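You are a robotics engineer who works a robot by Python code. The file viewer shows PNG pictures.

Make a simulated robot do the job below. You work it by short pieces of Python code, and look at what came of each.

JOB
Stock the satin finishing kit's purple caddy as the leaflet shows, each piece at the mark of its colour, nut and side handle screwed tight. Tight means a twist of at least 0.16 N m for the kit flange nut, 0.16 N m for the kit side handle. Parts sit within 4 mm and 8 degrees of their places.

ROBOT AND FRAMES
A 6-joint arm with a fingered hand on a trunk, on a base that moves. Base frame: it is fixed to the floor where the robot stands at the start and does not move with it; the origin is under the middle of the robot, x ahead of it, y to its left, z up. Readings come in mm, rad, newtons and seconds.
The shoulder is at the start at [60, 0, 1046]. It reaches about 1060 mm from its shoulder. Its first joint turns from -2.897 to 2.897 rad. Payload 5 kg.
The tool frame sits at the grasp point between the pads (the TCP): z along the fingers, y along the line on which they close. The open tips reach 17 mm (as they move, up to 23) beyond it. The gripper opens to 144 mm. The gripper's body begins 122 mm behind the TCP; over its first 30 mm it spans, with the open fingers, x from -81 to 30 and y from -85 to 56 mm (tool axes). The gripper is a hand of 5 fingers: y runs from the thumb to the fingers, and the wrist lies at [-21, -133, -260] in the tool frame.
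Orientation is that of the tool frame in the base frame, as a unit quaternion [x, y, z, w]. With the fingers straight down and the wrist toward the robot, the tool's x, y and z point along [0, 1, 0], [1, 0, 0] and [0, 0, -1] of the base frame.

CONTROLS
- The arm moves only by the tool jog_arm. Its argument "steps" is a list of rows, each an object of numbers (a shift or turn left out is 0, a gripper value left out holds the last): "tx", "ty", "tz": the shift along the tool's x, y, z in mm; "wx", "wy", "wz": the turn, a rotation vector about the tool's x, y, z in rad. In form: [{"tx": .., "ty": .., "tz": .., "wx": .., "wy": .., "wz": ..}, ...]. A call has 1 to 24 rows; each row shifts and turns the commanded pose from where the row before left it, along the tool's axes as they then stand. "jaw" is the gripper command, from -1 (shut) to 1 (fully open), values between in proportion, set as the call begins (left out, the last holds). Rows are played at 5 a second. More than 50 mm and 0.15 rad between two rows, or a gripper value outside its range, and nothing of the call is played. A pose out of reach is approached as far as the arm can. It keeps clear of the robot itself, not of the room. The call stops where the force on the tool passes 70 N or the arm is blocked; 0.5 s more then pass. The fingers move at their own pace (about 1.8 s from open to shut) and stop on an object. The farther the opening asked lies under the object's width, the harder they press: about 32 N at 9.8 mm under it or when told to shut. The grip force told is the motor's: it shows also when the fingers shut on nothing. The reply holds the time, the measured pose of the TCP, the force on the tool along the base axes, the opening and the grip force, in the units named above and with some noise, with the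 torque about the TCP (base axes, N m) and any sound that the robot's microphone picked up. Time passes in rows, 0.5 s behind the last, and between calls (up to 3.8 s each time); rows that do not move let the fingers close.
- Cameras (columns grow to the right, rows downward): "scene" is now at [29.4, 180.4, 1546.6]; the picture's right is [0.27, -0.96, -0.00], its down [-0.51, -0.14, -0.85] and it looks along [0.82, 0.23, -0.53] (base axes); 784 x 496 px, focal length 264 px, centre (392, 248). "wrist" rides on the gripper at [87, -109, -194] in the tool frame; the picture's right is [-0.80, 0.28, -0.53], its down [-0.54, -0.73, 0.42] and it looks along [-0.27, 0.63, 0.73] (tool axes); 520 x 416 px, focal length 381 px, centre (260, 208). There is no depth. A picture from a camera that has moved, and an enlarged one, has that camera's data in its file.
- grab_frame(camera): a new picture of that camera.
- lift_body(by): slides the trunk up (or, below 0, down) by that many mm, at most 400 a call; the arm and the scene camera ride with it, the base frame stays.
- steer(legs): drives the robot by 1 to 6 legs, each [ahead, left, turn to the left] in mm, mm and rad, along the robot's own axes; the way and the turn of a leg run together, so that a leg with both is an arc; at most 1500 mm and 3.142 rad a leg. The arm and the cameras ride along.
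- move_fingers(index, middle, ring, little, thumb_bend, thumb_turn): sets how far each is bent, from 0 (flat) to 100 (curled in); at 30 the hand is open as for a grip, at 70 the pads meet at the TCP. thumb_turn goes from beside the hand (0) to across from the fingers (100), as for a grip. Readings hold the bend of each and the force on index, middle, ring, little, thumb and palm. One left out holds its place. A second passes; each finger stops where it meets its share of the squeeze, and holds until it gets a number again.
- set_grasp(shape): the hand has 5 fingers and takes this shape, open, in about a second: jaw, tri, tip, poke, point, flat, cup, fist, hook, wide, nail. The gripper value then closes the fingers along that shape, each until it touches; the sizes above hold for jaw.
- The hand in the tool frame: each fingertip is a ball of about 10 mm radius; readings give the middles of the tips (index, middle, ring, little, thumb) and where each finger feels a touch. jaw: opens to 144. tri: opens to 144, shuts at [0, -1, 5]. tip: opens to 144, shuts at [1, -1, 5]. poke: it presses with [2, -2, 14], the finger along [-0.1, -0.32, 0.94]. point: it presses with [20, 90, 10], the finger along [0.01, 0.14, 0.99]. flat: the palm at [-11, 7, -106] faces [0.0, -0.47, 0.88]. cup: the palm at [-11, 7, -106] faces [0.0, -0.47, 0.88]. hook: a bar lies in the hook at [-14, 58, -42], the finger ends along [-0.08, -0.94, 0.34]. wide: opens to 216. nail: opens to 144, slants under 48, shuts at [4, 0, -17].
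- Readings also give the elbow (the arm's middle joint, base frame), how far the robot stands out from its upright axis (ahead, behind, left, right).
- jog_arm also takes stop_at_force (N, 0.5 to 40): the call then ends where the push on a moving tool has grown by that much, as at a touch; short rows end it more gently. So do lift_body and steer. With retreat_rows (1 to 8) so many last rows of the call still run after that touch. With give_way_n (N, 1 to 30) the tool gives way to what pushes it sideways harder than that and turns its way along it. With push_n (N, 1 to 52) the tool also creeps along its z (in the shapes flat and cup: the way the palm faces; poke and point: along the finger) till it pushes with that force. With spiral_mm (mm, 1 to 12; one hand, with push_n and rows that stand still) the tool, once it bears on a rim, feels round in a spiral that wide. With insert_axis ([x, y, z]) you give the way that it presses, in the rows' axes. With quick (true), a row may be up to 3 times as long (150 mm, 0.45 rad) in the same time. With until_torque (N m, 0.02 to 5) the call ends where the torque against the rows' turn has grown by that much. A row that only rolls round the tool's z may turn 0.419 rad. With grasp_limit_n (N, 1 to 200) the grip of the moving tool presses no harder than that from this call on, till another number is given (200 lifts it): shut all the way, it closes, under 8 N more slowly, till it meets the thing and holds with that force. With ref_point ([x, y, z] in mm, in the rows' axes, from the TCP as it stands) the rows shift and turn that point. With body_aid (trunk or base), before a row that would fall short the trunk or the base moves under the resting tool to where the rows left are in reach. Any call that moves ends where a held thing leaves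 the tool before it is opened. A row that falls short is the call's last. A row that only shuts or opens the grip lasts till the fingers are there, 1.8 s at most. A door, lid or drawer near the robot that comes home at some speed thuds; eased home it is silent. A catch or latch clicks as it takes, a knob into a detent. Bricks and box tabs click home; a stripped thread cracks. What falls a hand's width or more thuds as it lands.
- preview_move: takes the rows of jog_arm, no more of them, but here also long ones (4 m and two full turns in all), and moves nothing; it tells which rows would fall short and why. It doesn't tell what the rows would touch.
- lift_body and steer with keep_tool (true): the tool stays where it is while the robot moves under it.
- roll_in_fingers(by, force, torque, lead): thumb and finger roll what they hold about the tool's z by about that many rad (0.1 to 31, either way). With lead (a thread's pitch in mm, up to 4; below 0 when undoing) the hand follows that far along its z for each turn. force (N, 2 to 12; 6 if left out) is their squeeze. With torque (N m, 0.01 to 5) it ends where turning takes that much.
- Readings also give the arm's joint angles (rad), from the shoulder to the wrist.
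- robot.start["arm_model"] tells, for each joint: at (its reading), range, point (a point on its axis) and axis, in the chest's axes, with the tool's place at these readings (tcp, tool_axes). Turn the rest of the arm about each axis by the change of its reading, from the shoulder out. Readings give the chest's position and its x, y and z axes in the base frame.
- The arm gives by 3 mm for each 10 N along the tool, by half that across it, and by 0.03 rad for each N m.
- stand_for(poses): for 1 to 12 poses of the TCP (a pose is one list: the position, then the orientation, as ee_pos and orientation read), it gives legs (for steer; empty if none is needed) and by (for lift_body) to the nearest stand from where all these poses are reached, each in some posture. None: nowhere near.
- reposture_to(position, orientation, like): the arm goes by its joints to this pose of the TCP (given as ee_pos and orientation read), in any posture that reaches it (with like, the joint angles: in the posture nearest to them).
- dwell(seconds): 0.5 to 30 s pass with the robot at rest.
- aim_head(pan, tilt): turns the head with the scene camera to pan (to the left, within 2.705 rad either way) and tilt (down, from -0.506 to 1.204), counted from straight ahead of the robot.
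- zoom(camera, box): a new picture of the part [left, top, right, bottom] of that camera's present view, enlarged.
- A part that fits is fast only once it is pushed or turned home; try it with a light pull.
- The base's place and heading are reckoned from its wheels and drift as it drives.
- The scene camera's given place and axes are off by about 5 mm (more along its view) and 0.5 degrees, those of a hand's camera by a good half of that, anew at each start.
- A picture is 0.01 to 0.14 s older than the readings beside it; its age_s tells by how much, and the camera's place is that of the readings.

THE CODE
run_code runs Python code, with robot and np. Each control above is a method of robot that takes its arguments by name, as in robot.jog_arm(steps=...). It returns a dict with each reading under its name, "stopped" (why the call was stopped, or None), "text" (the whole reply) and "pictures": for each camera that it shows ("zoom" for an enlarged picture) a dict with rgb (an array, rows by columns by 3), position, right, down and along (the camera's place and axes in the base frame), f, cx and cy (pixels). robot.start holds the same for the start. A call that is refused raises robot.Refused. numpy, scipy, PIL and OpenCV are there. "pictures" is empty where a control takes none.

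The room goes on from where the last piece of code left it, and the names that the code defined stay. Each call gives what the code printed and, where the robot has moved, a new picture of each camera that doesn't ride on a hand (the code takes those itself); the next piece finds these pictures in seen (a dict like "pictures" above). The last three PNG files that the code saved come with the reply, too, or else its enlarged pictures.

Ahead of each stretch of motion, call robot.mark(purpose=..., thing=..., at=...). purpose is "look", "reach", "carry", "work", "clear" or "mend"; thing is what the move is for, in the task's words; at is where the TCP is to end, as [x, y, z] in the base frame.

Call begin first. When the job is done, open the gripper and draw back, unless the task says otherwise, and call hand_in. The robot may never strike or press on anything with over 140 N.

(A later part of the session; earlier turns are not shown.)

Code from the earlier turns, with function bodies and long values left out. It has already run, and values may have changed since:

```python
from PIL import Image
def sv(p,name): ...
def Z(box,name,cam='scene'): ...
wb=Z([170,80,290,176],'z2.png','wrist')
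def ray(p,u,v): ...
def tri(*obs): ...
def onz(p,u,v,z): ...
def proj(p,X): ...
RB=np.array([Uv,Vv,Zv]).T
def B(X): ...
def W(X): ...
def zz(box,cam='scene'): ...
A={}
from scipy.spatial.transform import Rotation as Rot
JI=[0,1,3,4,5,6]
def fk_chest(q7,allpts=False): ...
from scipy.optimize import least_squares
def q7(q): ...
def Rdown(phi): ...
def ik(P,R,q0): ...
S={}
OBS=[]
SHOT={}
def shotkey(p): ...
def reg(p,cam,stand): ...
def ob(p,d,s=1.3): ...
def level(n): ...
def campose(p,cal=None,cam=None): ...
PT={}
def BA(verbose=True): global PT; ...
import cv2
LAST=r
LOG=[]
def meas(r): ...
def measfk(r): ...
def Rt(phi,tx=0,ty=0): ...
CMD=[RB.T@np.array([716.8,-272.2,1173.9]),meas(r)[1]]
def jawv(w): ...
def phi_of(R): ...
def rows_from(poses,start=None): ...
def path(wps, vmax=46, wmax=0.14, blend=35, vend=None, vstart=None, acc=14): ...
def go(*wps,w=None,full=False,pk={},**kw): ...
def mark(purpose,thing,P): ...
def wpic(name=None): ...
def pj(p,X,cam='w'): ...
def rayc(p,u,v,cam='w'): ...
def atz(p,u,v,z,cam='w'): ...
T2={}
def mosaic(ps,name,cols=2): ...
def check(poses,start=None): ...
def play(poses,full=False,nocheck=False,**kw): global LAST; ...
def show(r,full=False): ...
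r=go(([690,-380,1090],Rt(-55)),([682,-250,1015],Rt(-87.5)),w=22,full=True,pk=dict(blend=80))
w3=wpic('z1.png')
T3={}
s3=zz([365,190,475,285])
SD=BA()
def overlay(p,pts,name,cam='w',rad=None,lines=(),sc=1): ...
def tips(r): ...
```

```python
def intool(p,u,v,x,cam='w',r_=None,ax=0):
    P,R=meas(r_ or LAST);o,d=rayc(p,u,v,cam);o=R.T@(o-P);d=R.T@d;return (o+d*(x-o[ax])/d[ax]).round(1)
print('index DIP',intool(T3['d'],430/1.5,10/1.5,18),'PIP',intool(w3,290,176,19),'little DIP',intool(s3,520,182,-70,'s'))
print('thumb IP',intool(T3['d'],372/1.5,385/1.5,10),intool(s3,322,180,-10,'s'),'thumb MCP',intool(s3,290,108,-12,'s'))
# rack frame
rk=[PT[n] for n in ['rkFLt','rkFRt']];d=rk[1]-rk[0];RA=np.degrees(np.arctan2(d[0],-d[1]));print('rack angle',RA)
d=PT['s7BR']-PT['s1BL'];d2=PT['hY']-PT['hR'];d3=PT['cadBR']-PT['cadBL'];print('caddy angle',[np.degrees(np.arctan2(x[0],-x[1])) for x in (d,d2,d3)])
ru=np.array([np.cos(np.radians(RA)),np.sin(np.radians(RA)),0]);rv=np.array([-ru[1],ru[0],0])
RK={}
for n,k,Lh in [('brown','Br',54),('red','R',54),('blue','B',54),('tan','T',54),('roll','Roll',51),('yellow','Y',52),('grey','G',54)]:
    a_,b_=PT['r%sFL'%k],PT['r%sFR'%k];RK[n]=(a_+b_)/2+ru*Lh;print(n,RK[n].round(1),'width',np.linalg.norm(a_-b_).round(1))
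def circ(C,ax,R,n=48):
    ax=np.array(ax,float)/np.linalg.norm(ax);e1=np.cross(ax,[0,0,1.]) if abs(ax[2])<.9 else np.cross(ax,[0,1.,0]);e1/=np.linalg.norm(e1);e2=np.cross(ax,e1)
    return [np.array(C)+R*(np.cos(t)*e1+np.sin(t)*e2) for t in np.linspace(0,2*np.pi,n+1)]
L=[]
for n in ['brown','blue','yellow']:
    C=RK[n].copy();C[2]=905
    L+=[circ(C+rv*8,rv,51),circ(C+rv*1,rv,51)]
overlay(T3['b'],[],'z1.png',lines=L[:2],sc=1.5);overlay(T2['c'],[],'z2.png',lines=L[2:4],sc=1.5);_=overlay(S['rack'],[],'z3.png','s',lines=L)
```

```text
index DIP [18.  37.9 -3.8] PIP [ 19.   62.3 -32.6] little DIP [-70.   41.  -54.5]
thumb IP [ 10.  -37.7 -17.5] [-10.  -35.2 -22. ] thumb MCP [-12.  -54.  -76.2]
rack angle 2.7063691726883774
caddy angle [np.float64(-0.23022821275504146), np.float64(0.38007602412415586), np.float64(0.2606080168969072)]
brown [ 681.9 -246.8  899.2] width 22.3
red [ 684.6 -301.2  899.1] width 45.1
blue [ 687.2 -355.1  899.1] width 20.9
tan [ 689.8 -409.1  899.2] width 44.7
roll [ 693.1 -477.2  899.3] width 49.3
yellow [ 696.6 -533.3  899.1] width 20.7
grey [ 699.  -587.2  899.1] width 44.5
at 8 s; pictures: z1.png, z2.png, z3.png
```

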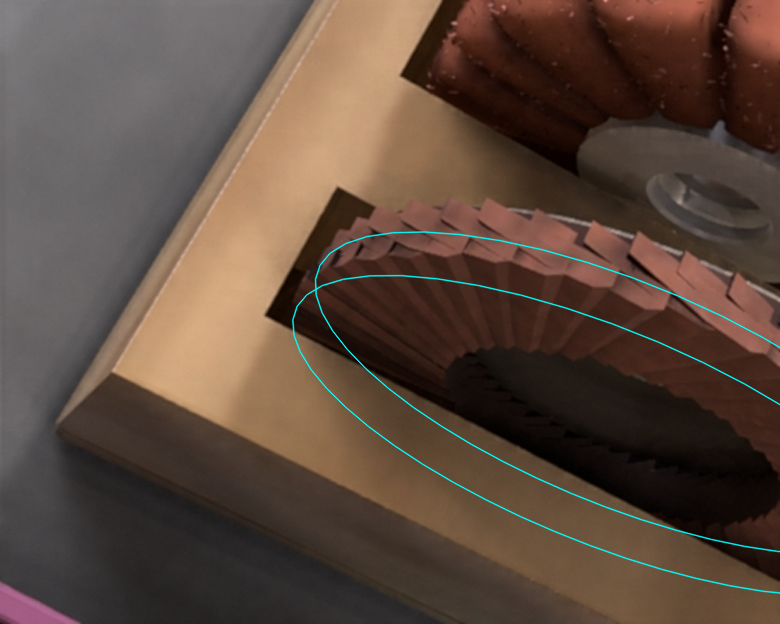

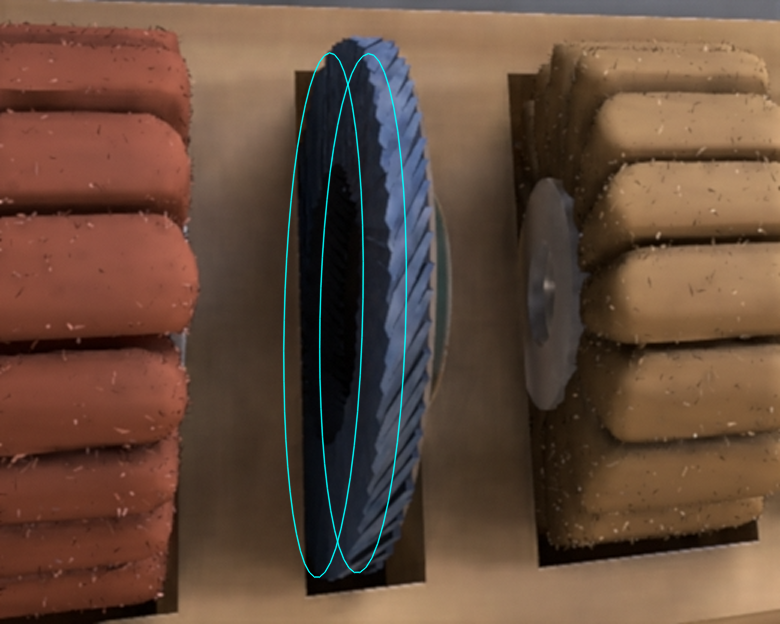

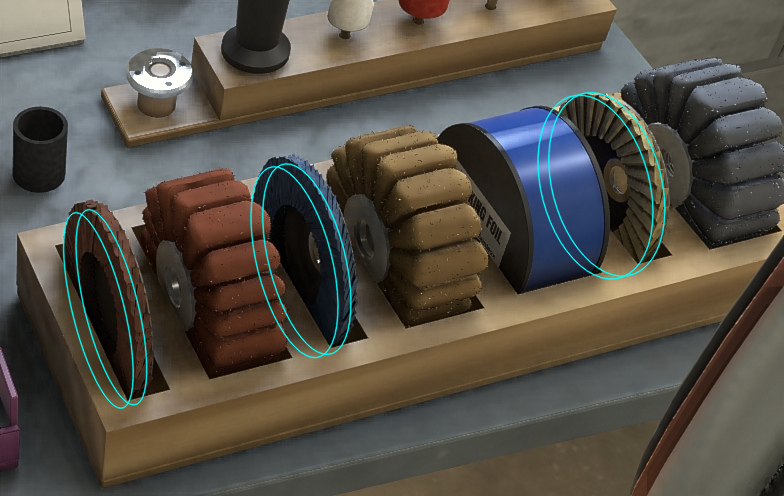

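```python
CH=np.array(r['chest position']);CA=np.array(r['chest axes']).T
def ikb(P,R,q0): return ik(CA.T@(W(P)-CH),CA.T@RB@R,q0)
def qnow(): return np.array(LAST['joint angles'])[JI]
for n in ['brown','blue','yellow','roll']:
    q=qnow();out=[]
    for ph in [-87,-110,-130,-150,-165,-177.3]:
        P=RK[n].copy();P[2]=925
        q,e=ikb(P,Rt(ph),q);out.append((ph,q.round(2),round(e,1)))
    print(n);[print('   ',o) for o in out[-3:]]
for P in [(803,195,925),(803,110,925),(803,-143,925)]:
    q=np.array([-0.4,0.4,1.5,0,1,0]);out=[]
    for ph in [0,45,90,130,150,165,180]:
        q,e=ikb(P,Rt(ph),q);out.append((ph,q.round(2),round(e,1)))
    print(P);[print('   ',o) for o in out[:1]+out[-3:]]
```

```text
brown
    (-150, array([-0.06,  0.41,  1.68, -0.94,  2.01,  2.07]), np.float64(0.0))
    (-165, array([-0.01,  0.46,  1.61, -0.88,  2.1 ,  2.19]), np.float64(0.0))
    (-177.3, array([ 0.04,  0.48,  1.57, -0.8 ,  2.15,  2.31]), np.float64(0.0))
blue
    (-150, array([ 0.13,  0.44,  1.64, -1.01,  1.95,  1.94]), np.float64(0.0))
    (-165, array([ 0.18,  0.5 ,  1.55, -0.97,  2.08,  2.04]), np.float64(0.0))
    (-177.3, array([ 0.22,  0.54,  1.49, -0.92,  2.17,  2.13]), np.float64(0.0))
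yellow
    (-150, array([ 0.42,  0.6 ,  1.39, -1.12,  1.9 ,  1.69]), np.float64(0.0))
    (-165, array([ 0.45,  0.69,  1.25, -1.14,  2.12,  1.74]), np.float64(0.0))
    (-177.3, array([ 0.48,  0.75,  1.14, -1.15,  2.28,  1.79]), np.float64(0.0))
roll
    (-150, array([ 0.33,  0.53,  1.5 , -1.09,  1.91,  1.77]), np.float64(0.0))
    (-165, array([ 0.37,  0.61,  1.37, -1.08,  2.09,  1.85]), np.float64(0.0))
    (-177.3, array([ 0.4 ,  0.67,  1.28, -1.07,  2.23,  1.91]), np.float64(0.0))
(803, 195, 925)
    (0, array([-0.71,  0.45,  1.62, -0.88,  0.77,  0.95]), np.float64(0.0))
    (150, array([-0.46,  1.23,  0.28, -0.4 ,  2.47, -3.  ]), np.float64(10.8))
    (165, array([-0.51,  1.05,  0.6 , -0.34,  2.21, -3.  ]), np.float64(43.9))
    (180, array([-0.57,  0.94,  0.79, -0.38,  2.04, -3.  ]), np.float64(80.6))
(803, 110, 925)
    (0, array([-0.58,  0.32,  1.81, -0.83,  0.64,  0.91]), np.float64(0.0))
    (150, array([-0.36,  0.97,  0.76, -0.3 ,  2.23, -3.  ]), np.float64(12.3))
    (165, array([-0.43,  0.88,  0.9 , -0.34,  2.08, -3.  ]), np.float64(51.1))
    (180, array([-0.5 ,  0.79,  1.03, -0.41,  1.93, -3.  ]), np.float64(87.4))
(803, -143, 925)
    (0, array([-0.07,  0.12,  2.08, -0.21,  0.35,  0.08]), np.float64(0.0))
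    (150, array([-0.07,  0.65,  1.27, -0.35,  1.92, -3.  ]), np.float64(61.7))
    (165, array([-0.16,  0.59,  1.37, -0.45,  1.8 , -3.  ]), np.float64(94.4))
    (180, array([-0.25,  0.53,  1.5 , -0.57,  1.66, -3.  ]), np.float64(122.8))
at 8 s; pictures: none, as the robot has not moved
```

```python
mark('reach','brown flap disc',[682,-246,925])
r=robot.set_grasp(shape='tip');LAST=r;show(r,True)
w4=wpic('z1.png');s4=Z([345,170,495,285],'z2.png')
```

```text
t 9.2 P [ 683.6 -250.6 1012.8] dP [ 1.6 -0.6 -2.2] phi -87.7 dR [ 0.    -0.002  0.003] F [ 0.6 -0.  -0.1] M [ 0.04  0.01 -0.02] w 141.0 ff [0.1, 0.1, 0.1, 0.1, 0.0, 0.0] stop None
  tips [[-0.1, 79.9, 3.8], [-12.1, -6.5, -60.7], [-34.8, -10.0, -76.4], [-52.1, -11.7, -82.4], [0.8, -81.5, 2.7]] bend [30.0, 91.0, 94.0, 94.0, 31.0, 98.0] q [-0.183, -0.007, 0.0, 1.984, -1.129, 1.58, 1.456] trunk [-455.0, 135.0]
at 9 s; pictures: scene, z1.png, z2.png
```

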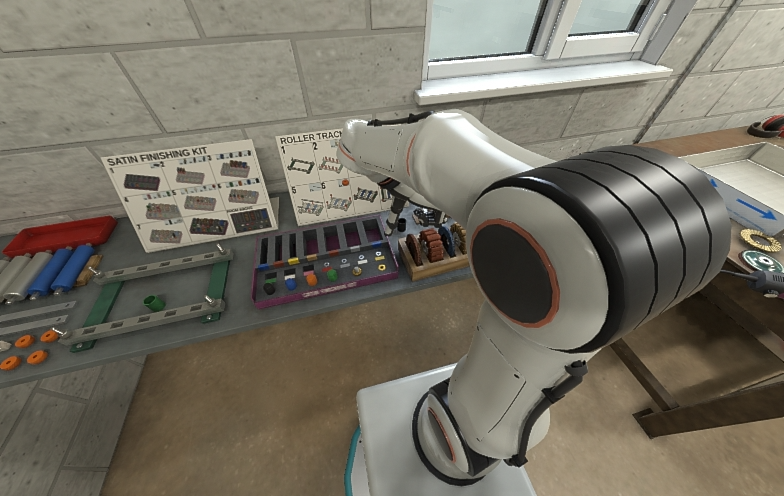

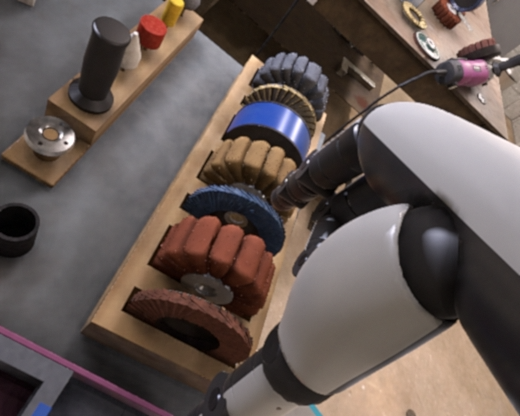

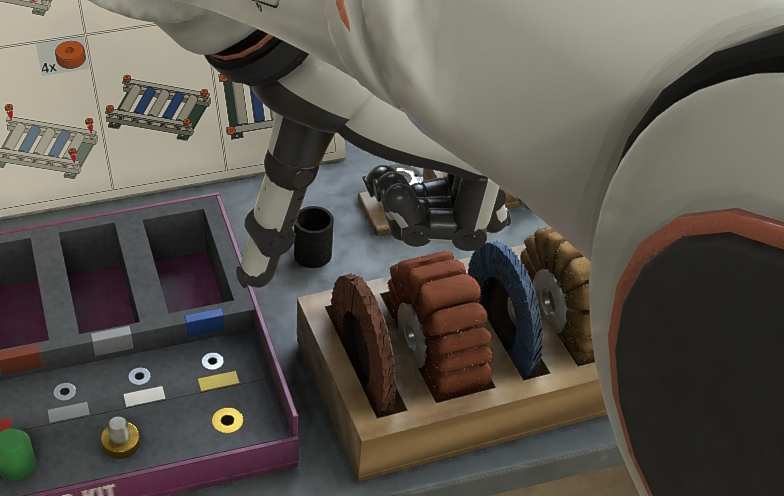

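```python
def atax(p,u,v,ax,val,cam='w'):
    o,d=rayc(p,u,v,cam);return (o+d*(val-o[ax])/d[ax]).round(1)
def tric(*obs):
    A_=np.zeros((3,3));b=np.zeros(3);rs=[rayc(p,u,v,SHOT.get(shotkey(p),('s' if p['rgb'].shape[1]==784 else 'w',))[0]) for p,u,v in obs]
    for o,d in rs:
        M=np.eye(3)-np.outer(d,d);A_+=M;b+=M@o
    x=np.linalg.solve(A_,b);return x.round(1),[round(float(np.linalg.norm(np.cross(x-o,d))),1) for o,d in rs]
print('floor',atax(A['cadL'],320,133,0,PT['s4BL'][0],'s'),atax(S['cadL'],430,107,0,PT['s4BL'][0],'s'),atax(S['cadR'],520,115,0,PT['s7BL'][0],'s'))
print('red washer',tric((S['rack'],176,288),(T3['b'],472,139),(A['rack'],153,256)))
print('tan washer',tric((S['rack'],366,239),(T2['c'],365,192)))
print('grey washer',tric((S['wd'],255,133),(wb,240,33)))
print('yellow hub',tric((S['rack'],617,180),(T2['d'],366,178)))
T4={}
for n,box in dict(a=[110,270,270,400],b=[170,160,310,272],c=[200,60,340,172]).items(): T4[n]=zz(box,'wrist')
L=[]
for n in ['brown','blue','yellow']:
    C=RK[n].copy();C[2]=908;ax=rv+np.array([0,0,.05])
    L+=[circ(C+rv*6.5,ax,51),circ(C-rv*1,ax,51)]
overlay(T4['a'],[],'z1.png',lines=L[:2],sc=1.5);overlay(T4['b'],[],'z2.png',lines=L[2:4],sc=1.5);_=overlay(S['wc'],[],'z3.png',lines=L[4:],sc=1.5)
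```

```text
floor [856.   52.5 857.6] [856.   58.1 857.9] [ 854.1 -150.5  857.7]
red washer (array([ 683.4, -281.7,  908. ]), [0.4, 0.8, 0.8])
tan washer (array([ 690.5, -389.8,  907.1]), [0.2, 0.2])
grey washer (array([ 701.1, -568.7,  903.1]), [0.1, 0.1])
yellow hub (array([ 696.2, -539.9,  906.9]), [0.1, 0.1])
at 9 s; pictures: z1.png, z2.png, z3.png
```

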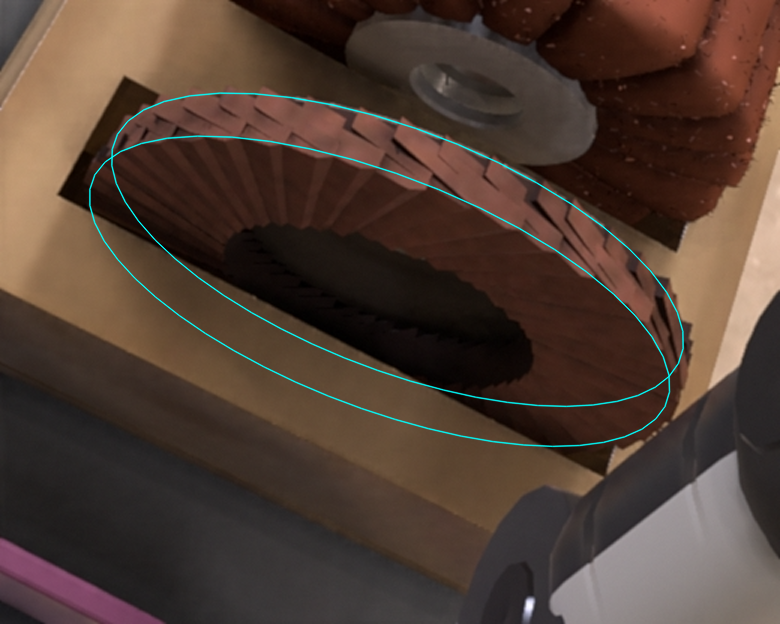

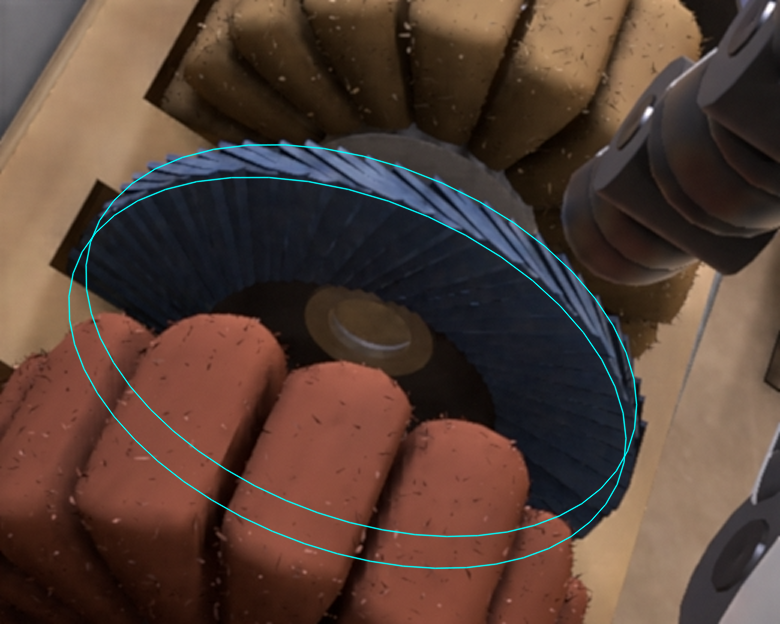

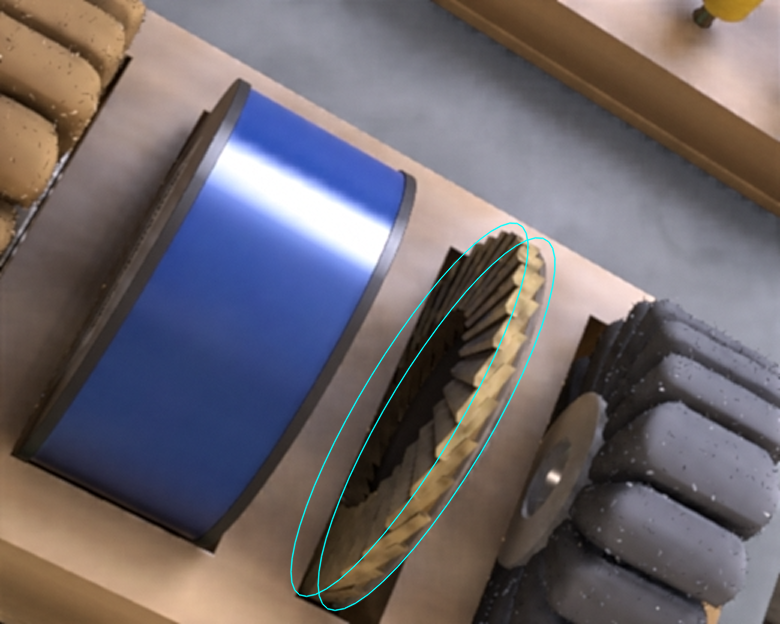

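```python
def mpos(r): return 0.6*meas(r)[0]+0.4*measfk(r)[0]
def sync(r,k=0.6):
    P,R=mpos(r),meas(r)[1];CMD[0]=CMD[0]+k*(P-CMD[0]);CMD[1]=CMD[1]@Rot.from_rotvec(k*Rot.from_matrix(CMD[1].T@R).as_rotvec()).as_matrix()
sync(r,0.9)
def at(P,z): return np.array([P[0],P[1],z],float)
PH=-180+RA
G=RK['brown']+rv*2.6-ru*1
r=go((at(G,1005),Rt(-150)),(at(G,965),Rt(PH)),w=118,full=True,pk=dict(blend=60));sync(r)
w5=wpic('z1.png');print(mpos(r)-CMD[0])
s5=Z([365,190,475,285],'z2.png')
```

```text
t 12.5 P [ 680.7 -244.   966.1] dP [-0.   0.2  1.1] phi -177.7 dR [-0.002  0.004  0.008] F [-0.2  0.3 -0.2] M [ 0.01 -0.04  0.03] w 118.3 ff [0.0, 0.1, 0.1, 0.1, 0.1, 0.0] stop None
  tips [[0.0, 68.5, 6.6], [-11.8, -5.9, -67.2], [-35.5, -9.6, -79.5], [-52.4, -12.3, -87.9], [-0.3, -70.1, 4.2]] bend [37.0, 93.0, 95.0, 96.0, 38.0, 98.0] q [0.033, 0.442, 0.0, 1.527, -0.89, 2.293, 2.225] trunk [-455.0, 135.0]
[0.09548548 0.25244981 0.41854618]
at 13 s; pictures: scene, z1.png, z2.png
```

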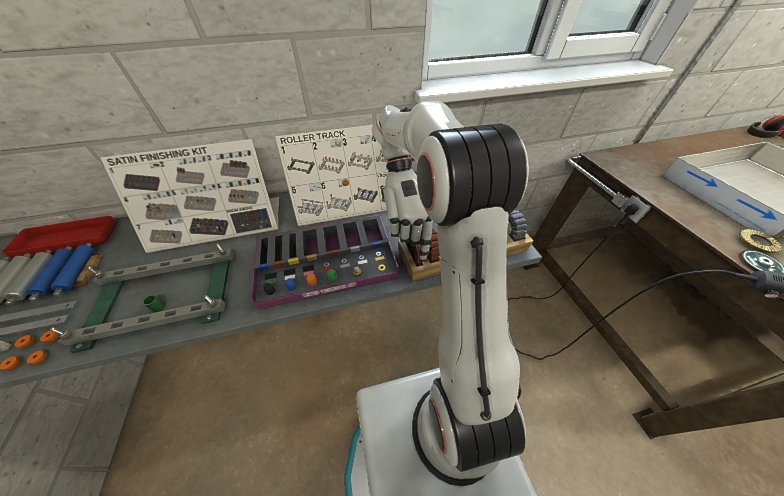

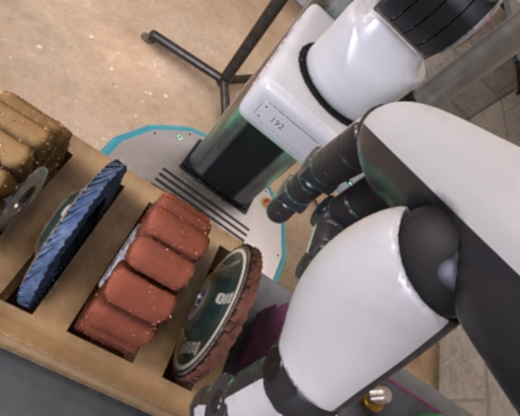

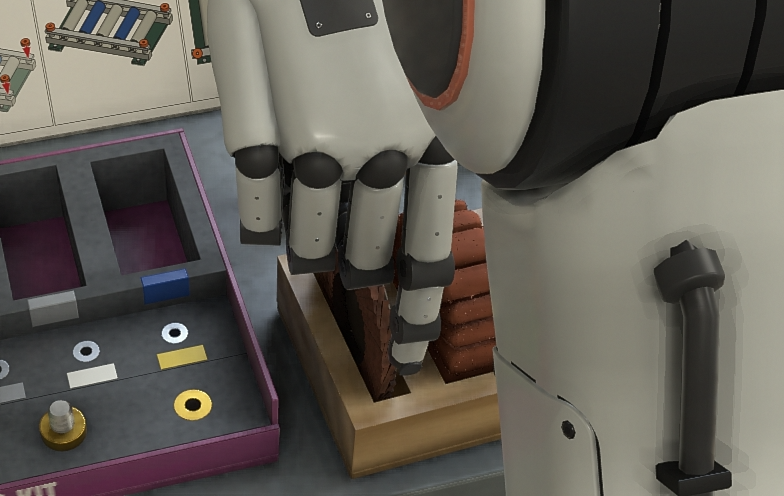

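```python
T5={}
for n,box in dict(a=[140,230,310,400],b=[0,140,160,340],c=[50,220,220,400]).items(): T5[n]=zz(box,'wrist')
C=RK['brown']-ru*1;C[2]=908;ax=rv+np.array([0,0,.05])
L=[circ(C+rv*7,ax,51),circ(C-rv*.5,ax,51)]
overlay(T5['a'],[PT['rBrFR'],PT['rBrBL'],PT['rBrFL']],'z1.png',lines=L,sc=1.5)
overlay(T5['b'],[PT[n] for n in ['rBFL','rBFR','rTFL','rRFR']],'z2.png',sc=1.5)
_=overlay(T5['c'],[PT[n] for n in ['rRFL','rRFR','rBrFR']],'z3.png',sc=1.5)
```

```text
at 13 s; pictures: z1.png, z2.png, z3.png
```

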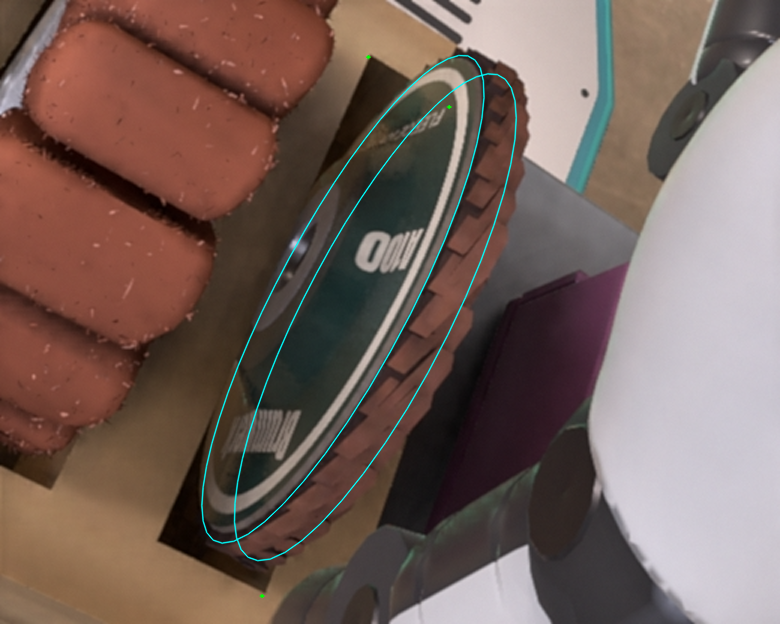

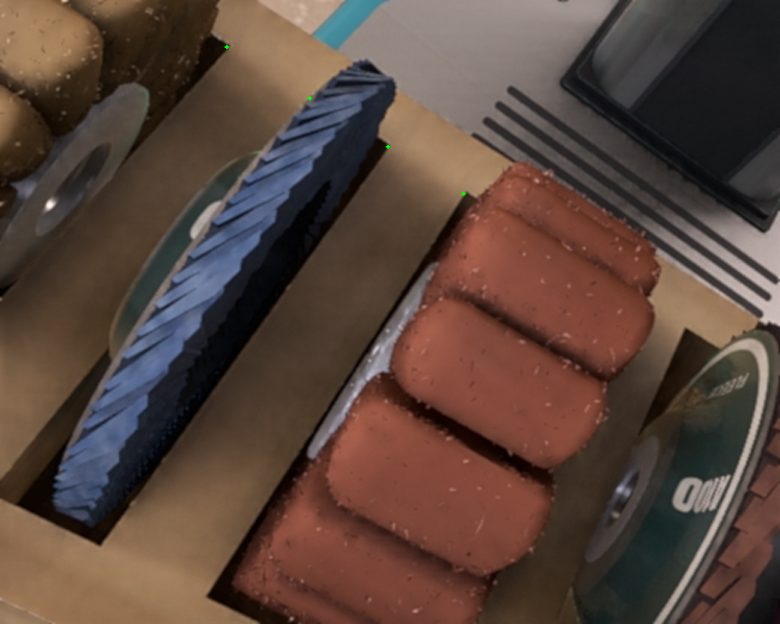

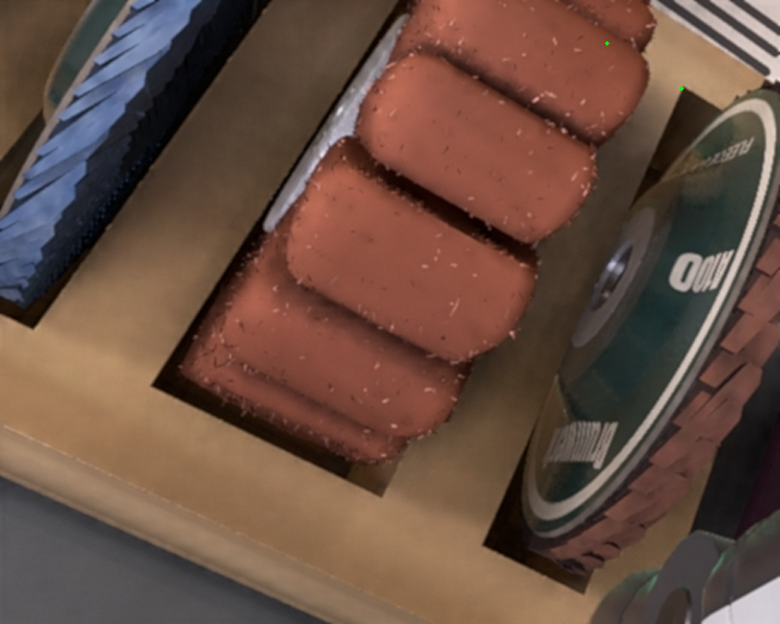

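```python
def ob15(p,d,s=1.5): ob(p,{n:(u/1.5,v/1.5) for n,(u,v) in d.items()},s)
ob15(T5['a'],dict(rBrFR=(371,56),rBrBL=(265,595),rBrBR=(158,541)))
ob15(T5['b'],dict(rTFL=(228,46),rBFL=(389,146),rRFR=(467,192),rBBL=(101,545),rRBR=(207,596)))
ob15(T5['c'],dict(rRBL=(382,497)))
ob15(T4['a'],dict(rBrBR=(124,76),rBrBL=(57,194),rBrFL=(606,476),rRFL=(680,251)))
ob15(T4['b'],dict(rBBL=(49,264),rBBR=(97,179),rTBL=(144,98)))
ob(T3['b'],dict(rRBL=(266,51)));ob(T2['c'],dict(rBBL=(196,47),rTBL=(338,49)))
OBS[:]=[o for o in OBS if o[1] not in('rRBR','rBBR')]
SD=BA()
r=go((at(G,925),Rt(PH)),stop_at_force=6,pk=dict(vmax=20,wmax=.06))
if not r['stopped']:
    r=robot.jog_arm(steps=[{}]*2,jaw=jawv(85),grasp_limit_n=14);LAST=r;show(r,True)
w6=wpic('z1.png');s6=Z([365,190,475,285],'z2.png')
```

```text
rms 0.51 levels {'bench': np.float64(849.5), 'blk': np.float64(881.9), 'cadtop': np.float64(903.8), 'deck': np.float64(882.8), 'foam': np.float64(904.2), 'peg': np.float64(910.6), 'rack': np.float64(899.3)} sd [3.  3.  3.1 3.  3.1 3.2 2.8]
s [-2.7423 -0.9608  3.6835 -0.0051 -0.0066 -0.0009] 
w [-1.006  -0.1195 -0.7209 -0.0024 -0.0036 -0.0018] sd [1.5115 1.2596 1.9475 0.0021 0.0019 0.0021] 
st [-4.9106 -0.5328  0.0035]
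  out slK (70, 389) [0.3 2.8]
t 14.7 P [ 681.1 -244.6  923.7] dP [ 0.4 -0.4 -1.3] phi -177.2 dR [-0.    -0.004 -0.001] F [-0.2  0.1  0.7] M [ 0.01 -0.03 -0.01] w 118.3 ff [0.0, 0.0, 0.1, 0.0, 0.0, 0.1] stop None
t 16.2 P [ 681.1 -244.6  924.2] dP [ 0.4 -0.4 -0.8] phi -177.2 dR [ 0.001 -0.003 -0.001] F [-0.1 -0.8  2.3] M [-0.01  0.    0.01] w 100.7 ff [12.6, 0.0, 0.1, 0.0, 12.0, 0.1] stop None
   ['mean force: [-0.2, -0.04, 0.89]', 'touch: [[-0.1, 52.2, 6.8], -, -, -, [-0.7, -51.4, 6.7]]']
  tips [[0.1, 58.4, 5.9], [-11.6, -5.8, -79.3], [-35.4, -9.4, -89.2], [-51.7, -9.0, -96.7], [-0.1, -59.7, 5.2]] bend [42.0, 99.0, 100.0, 100.0, 42.0, 99.0] q [0.035, 0.48, 0.0, 1.571, -0.805, 2.154, 2.307] trunk [-455.0, 135.0]
at 16 s; pictures: scene, z1.png, z2.png
```

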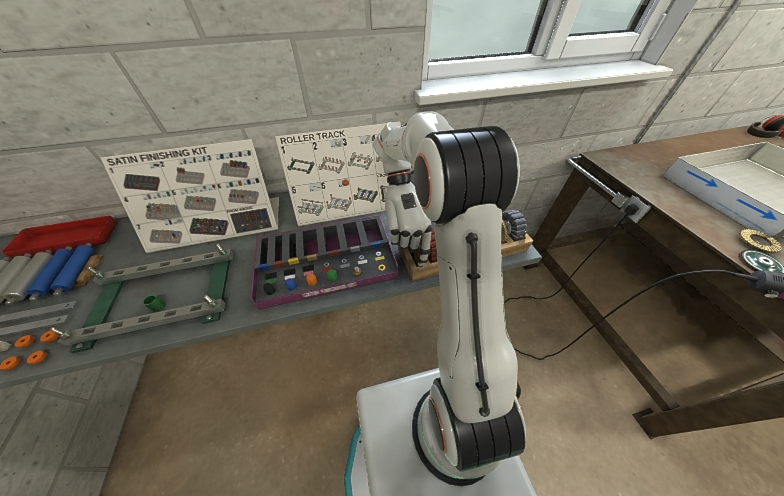

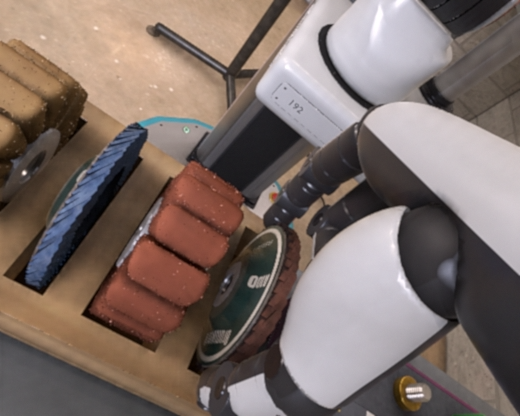

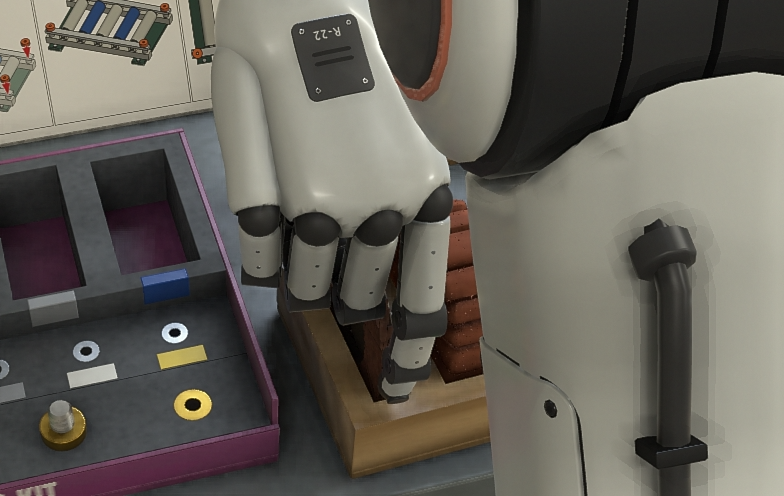

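```python
def caddy():
    global CAng,cu,cv,SL
    d=PT['s7BR']-PT['s1BR']+PT['s7BL']-PT['s1BL'];d2=PT['cadBR']-PT['cadBL'];d3=PT['hY']-PT['hR'];d4=PT['s7FR']-PT['s1FL']
    CAng=np.mean([np.degrees(np.arctan2(x[0],-x[1])) for x in (PT['s6BR']-PT['s2BL'],d2,d3,PT['s6FR']-PT['s2FR'])])
    cu=np.array([np.cos(np.radians(CAng)),np.sin(np.radians(CAng)),0]);cv=np.array([-cu[1],cu[0],0])
    SL={i:(PT['s%dBL'%i]+PT['s%dBR'%i])/2-cu*h for i,h in zip(range(1,8),[53.7,53.7,51.7,53.5,53.5,53.5,51])}
    print('caddy angle',round(CAng,2),{i:v.round(1).tolist() for i,v in SL.items()})
caddy()
T=SL[2]-cv*4.3
mark('carry','brown flap disc',at(T,926))
r=go((at(G,1010),Rt(PH)),([720,-170,1045],Rt(-140)),([790,80,1040],Rt(-30)),(at(T,988),Rt(CAng)),full=True,pk=dict(blend=60));sync(r)
w7=wpic('z1.png')
```

```text
caddy angle 0.29 {1: [801.8, 195.1, 904.2], 2: [801.8, 152.7, 904.2], 3: [802.0, 109.7, 904.2], 4: [802.5, 56.0, 904.2], 5: [802.9, -9.6, 904.2], 6: [803.2, -75.4, 904.2], 7: [803.1, -143.8, 904.2]}
t 20.0 P [ 747.6  -66.6 1043.2] dP [-1.5 -0.5  0.3] phi -94.3 dR [ 0.006 -0.001  0.001] F [ 0.4  0.3 -0.8] M [-0.01  0.03  0.04] w 97.6 ff [11.9, 0.1, 0.0, 0.0, 11.5, 0.0] stop None
   ['touch: [[-0.2, 51.7, 8.2], -, -, -, [-0.2, -51.9, 6.7]]']
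  tips [[0.1, 58.4, 5.9], [-11.9, -3.1, -83.1], [-35.2, -5.8, -93.6], [-51.8, -7.8, -99.8], [0.8, -60.2, 3.8]] bend [42.0, 100.0, 100.0, 100.0, 44.0, 99.0] q [-0.485, 0.347, 0.0, 1.466, -1.241, 2.073, 1.454] trunk [-455.0, 135.0]
t 23.1 P [800.5 147.3 988.8] dP [-1.4 -1.   0.8] phi 0.6 dR [-0.002 -0.003 -0.006] F [ 0.1 -0.  -1.1] M [0.02 0.01 0.01] w 91.5 ff [12.8, 0.0, 0.0, 0.1, 12.7, 0.0] stop None
   ['touch: [[-0.1, 49.9, 8.5], -, -, -, [0.0, -49.4, 6.4]]']
  tips [[0.4, 57.6, 5.4], [-11.9, -3.1, -83.1], [-35.2, -5.8, -93.6], [-51.8, -7.8, -99.8], [0.0, -58.2, 4.2]] bend [44.0, 100.0, 100.0, 100.0, 45.0, 99.0] q [-0.642, 0.3, 0.0, 1.667, -0.789, 0.824, 0.761] trunk [-455.0, 135.0]
at 23 s; pictures: scene, z1.png
```

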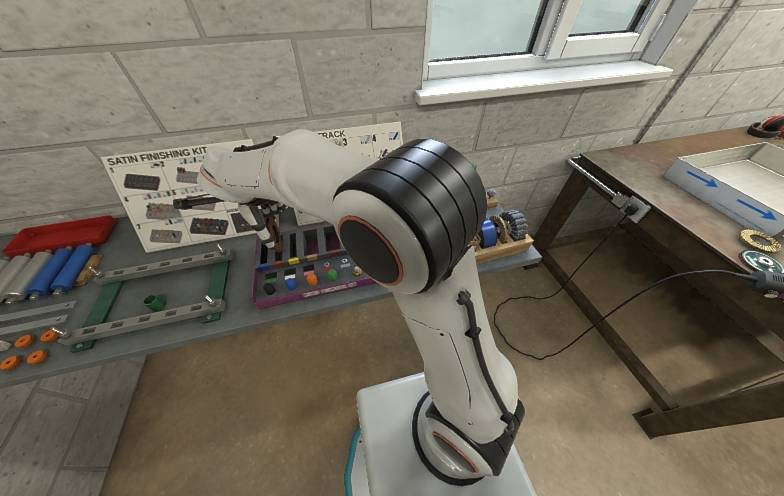

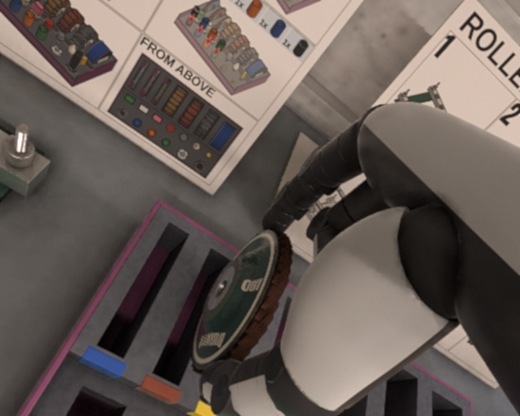

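```python
T7={}
for n,box in dict(a=[160,210,330,400],b=[70,190,240,400],c=[90,40,260,200]).items(): T7[n]=zz(box,'wrist')
s7=Z([235,195,345,300],'z3.png')
P,R=meas(r)
def discL(P,R,c=(0,0,16.5),lean=3,Rr=52,yaw=0):
    C=P+R@np.array(c,float);ax=R@Rot.from_rotvec([0,0,np.radians(yaw)]).as_matrix()@np.array([np.cos(np.radians(lean)),0,np.sin(np.radians(lean))])
    return [circ(C+ax*3.8,ax,Rr),circ(C-ax*3.8,ax,Rr),circ(C+ax*13,ax,8)]
overlay(T7['a'],[],'z1.png',lines=discL(P,R,(-.7,0,16.5)),sc=1.5)
_=overlay(T7['b'],[PT[n] for n in ['cadBL','s1BL','s1BR','s1FL','s2BL','s2BR','s2FR','b1BL']],'z2.png',sc=1.5)
```

```text
at 23 s; pictures: z3.png, z1.png, z2.png
```

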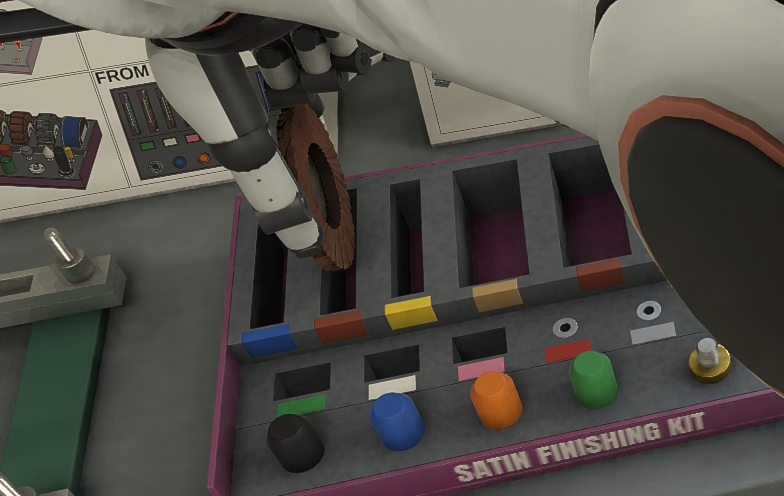

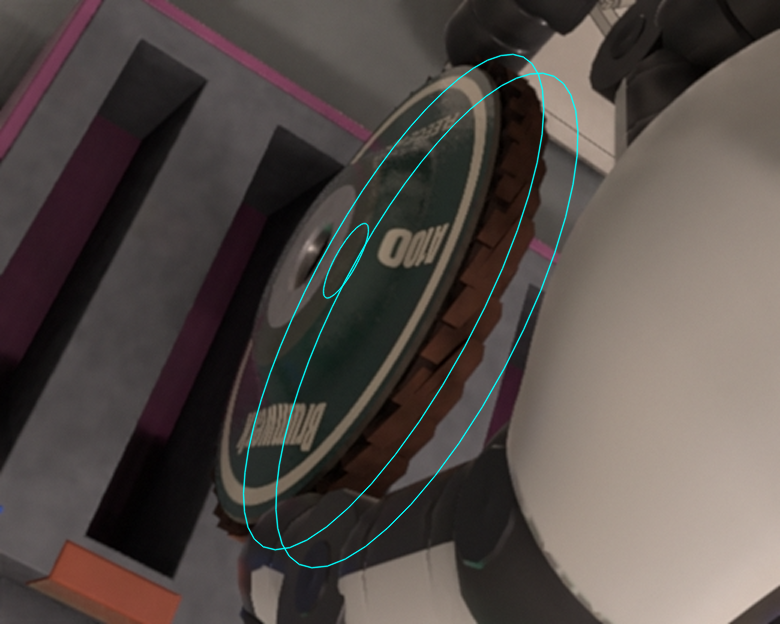

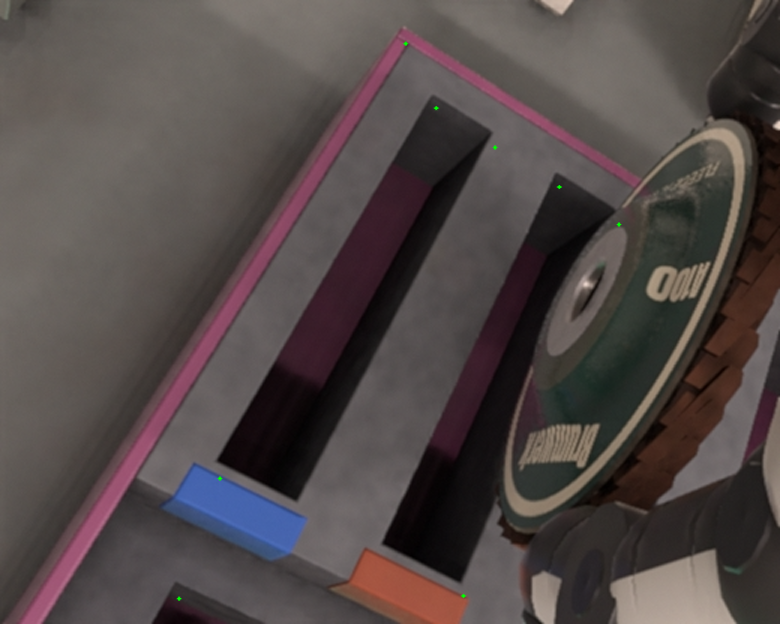

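```python
ob15(T7['b'],dict(cadBL=(404,28),s1BL=(434,95),s1BR=(493,132),s1FL=(216,460),s1FR=(298,500),s2BL=(557,172),s2FL=(382,543),s2FR=(462,582),b1BL=(176,582)))
reg(s7,'s',1)
ob(s7,dict(s3BL=(389,184),s3BR=(421,179),s4BL=(452,171),s4BR=(517,160),s4FR=(529,274),s5BL=(548,154),s3FR=(424,293),s2FR=(356,308),s2FL=(321,315),s1FL=(249,329),s1FR=(283,323),hR=(565,327),hG=(649,310),b1BL=(274,374),b1BR=(330,362),b2BL=(364,355),b2BR=(419,344),b3BL=(452,338),b3BR=(506,327),b3FR=(507,354),b2FR=(419,371),b1FR=(329,390),stud=(708,346)))
SD=BA();caddy()
def axis_of(a,b,R0=np.eye(3)): return R0@Rot.from_rotvec([0,-a,b]).as_matrix()@np.array([1.,0,0])
def cres(p,pts,C,ax,rad):
    cam=SHOT.get(shotkey(p),('s' if p['rgb'].shape[1]==784 else 'w',))[0]
    R_,t=campose(p,cam=cam);X=np.array(circ(C,ax,rad,240));d=(X-t)@R_;uv=np.c_[p['cx']+p['f']*d[:,0]/d[:,2],p['cy']+p['f']*d[:,1]/d[:,2]]
    out=[]
    for q in pts:
        dd=np.linalg.norm(uv[:-1]-q,axis=1);i=int(dd.argmin());tg=uv[i+1]-uv[i-1 if i else -2];tg/=np.linalg.norm(tg);e=q-uv[i];out.append((e[0]*tg[1]-e[1]*tg[0])*d[i,2]/p['f'])
    return np.array(out)
def pres(p,q,X):
    cam=SHOT.get(shotkey(p),('s' if p['rgb'].shape[1]==784 else 'w',))[0];o,d=rayc(p,q[0],q[1],cam);return np.cross(X-o,d)
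ring5=np.array([(447,74),(462,110),(447,195),(405,305),(350,405),(290,470),(228,508),(215,490)])/1.5
ring7=np.array([(457,75),(481,115),(470,190),(443,275),(390,385),(330,455),(255,503),(228,475),(235,400)])/1.5
in4=np.array([(226,262),(270,225),(350,232),(440,272),(510,320),(532,355),(500,385)])/1.5
out4=np.array([(130,147),(220,137),(330,156),(420,187),(520,235),(620,315),(678,385)])/1.5
in7=np.array([(314,142),(308,160),(312,190),(322,215),(335,229),(340,205),(335,178),(326,155)],float)
out7=np.array([(318,120),(338,158),(352,205),(355,245)],float)
P,R=meas(r);R5=Rt(PH)
def f(x):
    C5=x[0:3];a5=axis_of(x[3],x[4],R5);C7=P+R@x[5:8];a7=axis_of(x[8],x[9],R);rr,ro,ho,ir,io,orr=x[10:16]
    return np.r_[cres(T5['a'],ring5,C5+a5*ro,a5,rr),pres(T5['a'],np.array([293,262])/1.5,C5+a5*ho),cres(T4['a'],in4,C5+a5*io,a5,ir),cres(T4['a'],out4,C5-a5*3.8,a5,orr),
      cres(T7['a'],ring7,C7+a7*ro,a7,rr),pres(T7['a'],np.array([313,256])/1.5,C7+a7*ho),cres(s7,in7,C7+a7*io,a7,ir),cres(s7,out7,C7-a7*3.8,a7,orr),(orr-51.5)*.5,(C5[2]-908)*.3]
s=least_squares(f,np.r_[C+rv*3.3,.05,0,0,0,17,.05,0,46,4,12,27,-4,51]);print(s.x.round(2),np.abs(s.fun).max(),np.degrees(s.x[[3,4,8,9]]))
```

```text
rms 0.5 levels {'bench': np.float64(848.0), 'blk': np.float64(880.4), 'cadtop': np.float64(902.4), 'deck': np.float64(881.7), 'foam': np.float64(902.9), 'peg': np.float64(909.5), 'rack': np.float64(897.9)} sd [2.8 2.8 2.9 2.7 2.7 3.  2.7]
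s [-3.8575 -1.0394  2.4305 -0.0055 -0.006   0.0009] 
w [-1.5383  0.728  -0.693  -0.0028 -0.0035  0.0001] sd [1.4758 1.1683 1.9504 0.0019 0.0018 0.0015] 
st [-5.5151  0.1593  0.0032]
  out slK (70, 389) [0.3 2.8]
caddy angle 0.1 {1: [804.2, 197.1, 902.9], 2: [804.1, 154.5, 902.9], 3: [804.1, 111.4, 903.0], 4: [804.3, 57.5, 902.9], 5: [804.5, -8.4, 902.9], 6: [804.6, -74.5, 902.9], 7: [804.3, -143.0, 902.9]}
[ 682.11 -241.96  908.33    0.03   -0.      0.42    0.04   25.6     0.04   -0.01   45.76    6.19   15.21   27.49   -3.79   52.04] 1.2479023629003814 [ 2.00096926 -0.04077292  2.26506621 -0.46991316]
at 23 s; pictures: none, as the robot has not moved
```

```python
def align(R0,ax_t,ax_w):
    a=R0@np.array(ax_t,float);a/=np.linalg.norm(a);b=np.array(ax_w,float)/np.linalg.norm(ax_w);v=np.cross(a,b);n=np.linalg.norm(v)
    return Rot.from_rotvec(v/n*np.arcsin(n) if n>1e-9 else v).as_matrix()@R0
print(np.linalg.norm(PT['s2BL']-PT['s2BR']),np.linalg.norm(PT['s2FL']-PT['s2FR']),np.linalg.norm(PT['rBrBL']-PT['rBrBR']))
ct=s.x[5:8];Rp=align(Rt(CAng),axis_of(s.x[8],s.x[9]),cv)
T=(PT['s2BL']+PT['s2BR']+PT['s2FL']+PT['s2FR'])/4-cv*5.0
Pp=at(T,908.5)-Rp@ct;print(Pp)
r=go((Pp+[0,0,50],Rp),(Pp+[0,0,-4],Rp),stop_at_force=4,full=True,pk=dict(vmax=20,wmax=.06,blend=6))
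w8=wpic('z1.png');s8=Z([235,195,345,300],'z2.png')
```

```text
21.404165381928454 21.20532890816415 22.233934575432865
[803.80824184 147.98938544 934.06730002]
t 26.3 P [803.  149.1 933.9] dP [-0.8  1.1  3.8] phi -0.2 dR [ 0.002 -0.    -0.003] F [ 0.2 -0.6 -0.8] M [-0.01 -0.03  0.01] w 90.7 ff [12.5, 0.1, 0.0, 0.0, 12.7, 0.0] stop stopped in row 4: the force on the tool changed by as much as was asked; the commanded pose now lies on the row's line, as far along as the tool got
   ['touch: [[0.2, 49.9, 8.7], -, -, -, [-0.8, -50.5, 7.2]]', "stopped in row 4: the force on the tool changed by as much as was asked; the commanded pose now lies on the row's line, as far along as the tool got"]
  tips [[-0.5, 55.7, 6.1], [-11.9, -3.1, -83.1], [-35.2, -5.8, -93.6], [-51.8, -7.8, -99.8], [0.0, -58.2, 4.2]] bend [44.0, 100.0, 100.0, 100.0, 45.0, 99.0] q [-0.627, 0.354, 0.0, 1.737, -0.805, 0.672, 0.915] trunk [-455.0, 135.0]
at 26 s; pictures: scene, z1.png, z2.png
```

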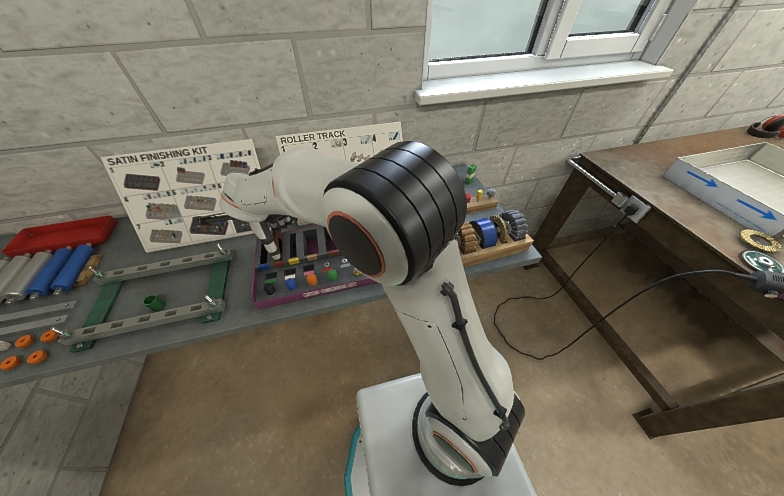

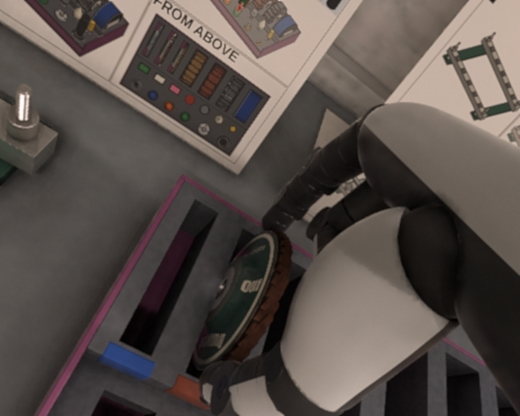

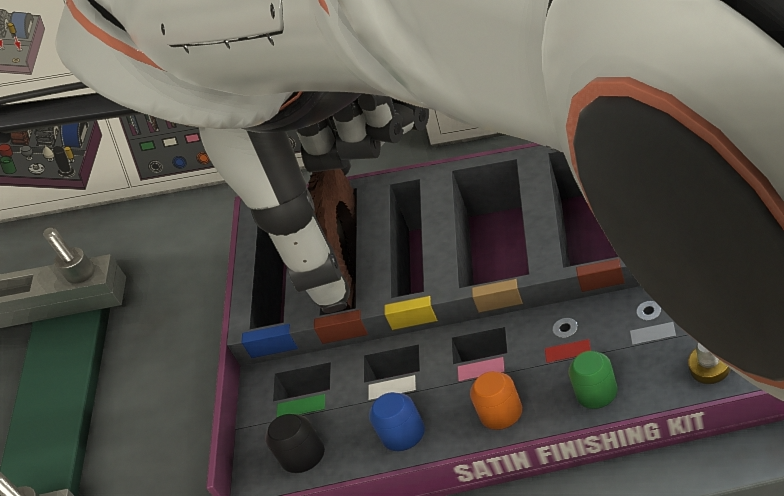

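```python
def rack():
    global RA,ru,rv,PH
    d=PT['rkFRt']-PT['rkFLt'];d2=PT['rGFR']-PT['rBrFL'];RA=np.mean([np.degrees(np.arctan2(x[0],-x[1])) for x in (d,d2)]);PH=-180+RA
    ru=np.array([np.cos(np.radians(RA)),np.sin(np.radians(RA)),0]);rv=np.array([-ru[1],ru[0],0])
    for n,k,Lh in [('brown','Br',54),('red','R',54),('blue','B',54),('tan','T',54),('roll','Roll',51),('yellow','Y',52),('grey','G',54)]:
        RK[n]=(PT['r%sFL'%k]+PT['r%sFR'%k])/2+ru*Lh
    print(round(RA,2),{n:v.round(1).tolist() for n,v in RK.items()})
rack()
def hold(n=1): return [(CMD[0].copy(),CMD[1].copy())]*n
G=RK['blue']+rv*2.9-ru*0.5
P0=CMD[0].copy()
mark('clear','brown flap disc',at(P0,1000))
ps=hold(2)+path([(at(P0,995),CMD[1]),([770,-60,1030],Rt(-70)),(at(G,1005),Rt(PH+8)),(at(G,955),Rt(PH))],blend=60)
print(len(ps),check(ps))
k=[i for i,p in enumerate(ps) if p[0][2]>1000][0]
n1=len(ps)-24 if len(ps)-24>k else k
r=play(ps[:n1],jaw=jawv(118),nocheck=True)
mark('reach','blue flap disc',at(G,922))
r=play(ps[n1:],nocheck=True);sync(r)
w9=wpic()
Tn=zz([140,210,330,400],'wrist');C=RK['blue']-ru*.5;C[2]=908;ax=rv+np.array([0,0,.05])
overlay(Tn,[PT['rBFR'],PT['rBBL'],PT['rBFL']],'z1.png',lines=[circ(C+rv*7.3,ax,51.5),circ(C-rv*.3,ax,51.5)],sc=1.5)
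s9=Z([235,205,345,300],'z2.png')
```

```text
2.65 {'brown': [681.9, -245.9, 898.0], 'red': [684.5, -300.6, 898.0], 'blue': [687.0, -354.6, 897.9], 'tan': [689.5, -408.7, 897.9], 'roll': [692.7, -477.0, 898.0], 'yellow': [696.0, -533.2, 897.9], 'grey': [698.2, -587.1, 897.9]}
28 every row is in reach
t 28.8 P [798.8 127.6 999.2] dP [-0.9 -0.5  0.7] phi -7.3 dR [-0.006  0.011  0.   ] F [ 0.8 -0.2  0.5] M [ 0.01  0.04 -0.03] w 116.0 ff [0.0, 0.0, 0.0, 0.0, 0.0, 0.0] stop None
t 34.3 P [ 685.5 -351.7  951.3] dP [-0.9  0.1 -3.7] phi -177.5 dR [ 0.005 -0.003  0.002] F [ 0.2  0.1 -0.2] M [-0.02  0.02 -0.01] w 116.0 ff [0.1, 0.1, 0.0, 0.1, 0.0, 0.0] stop None
at 34 s; pictures: scene, z1.png, z2.png
```

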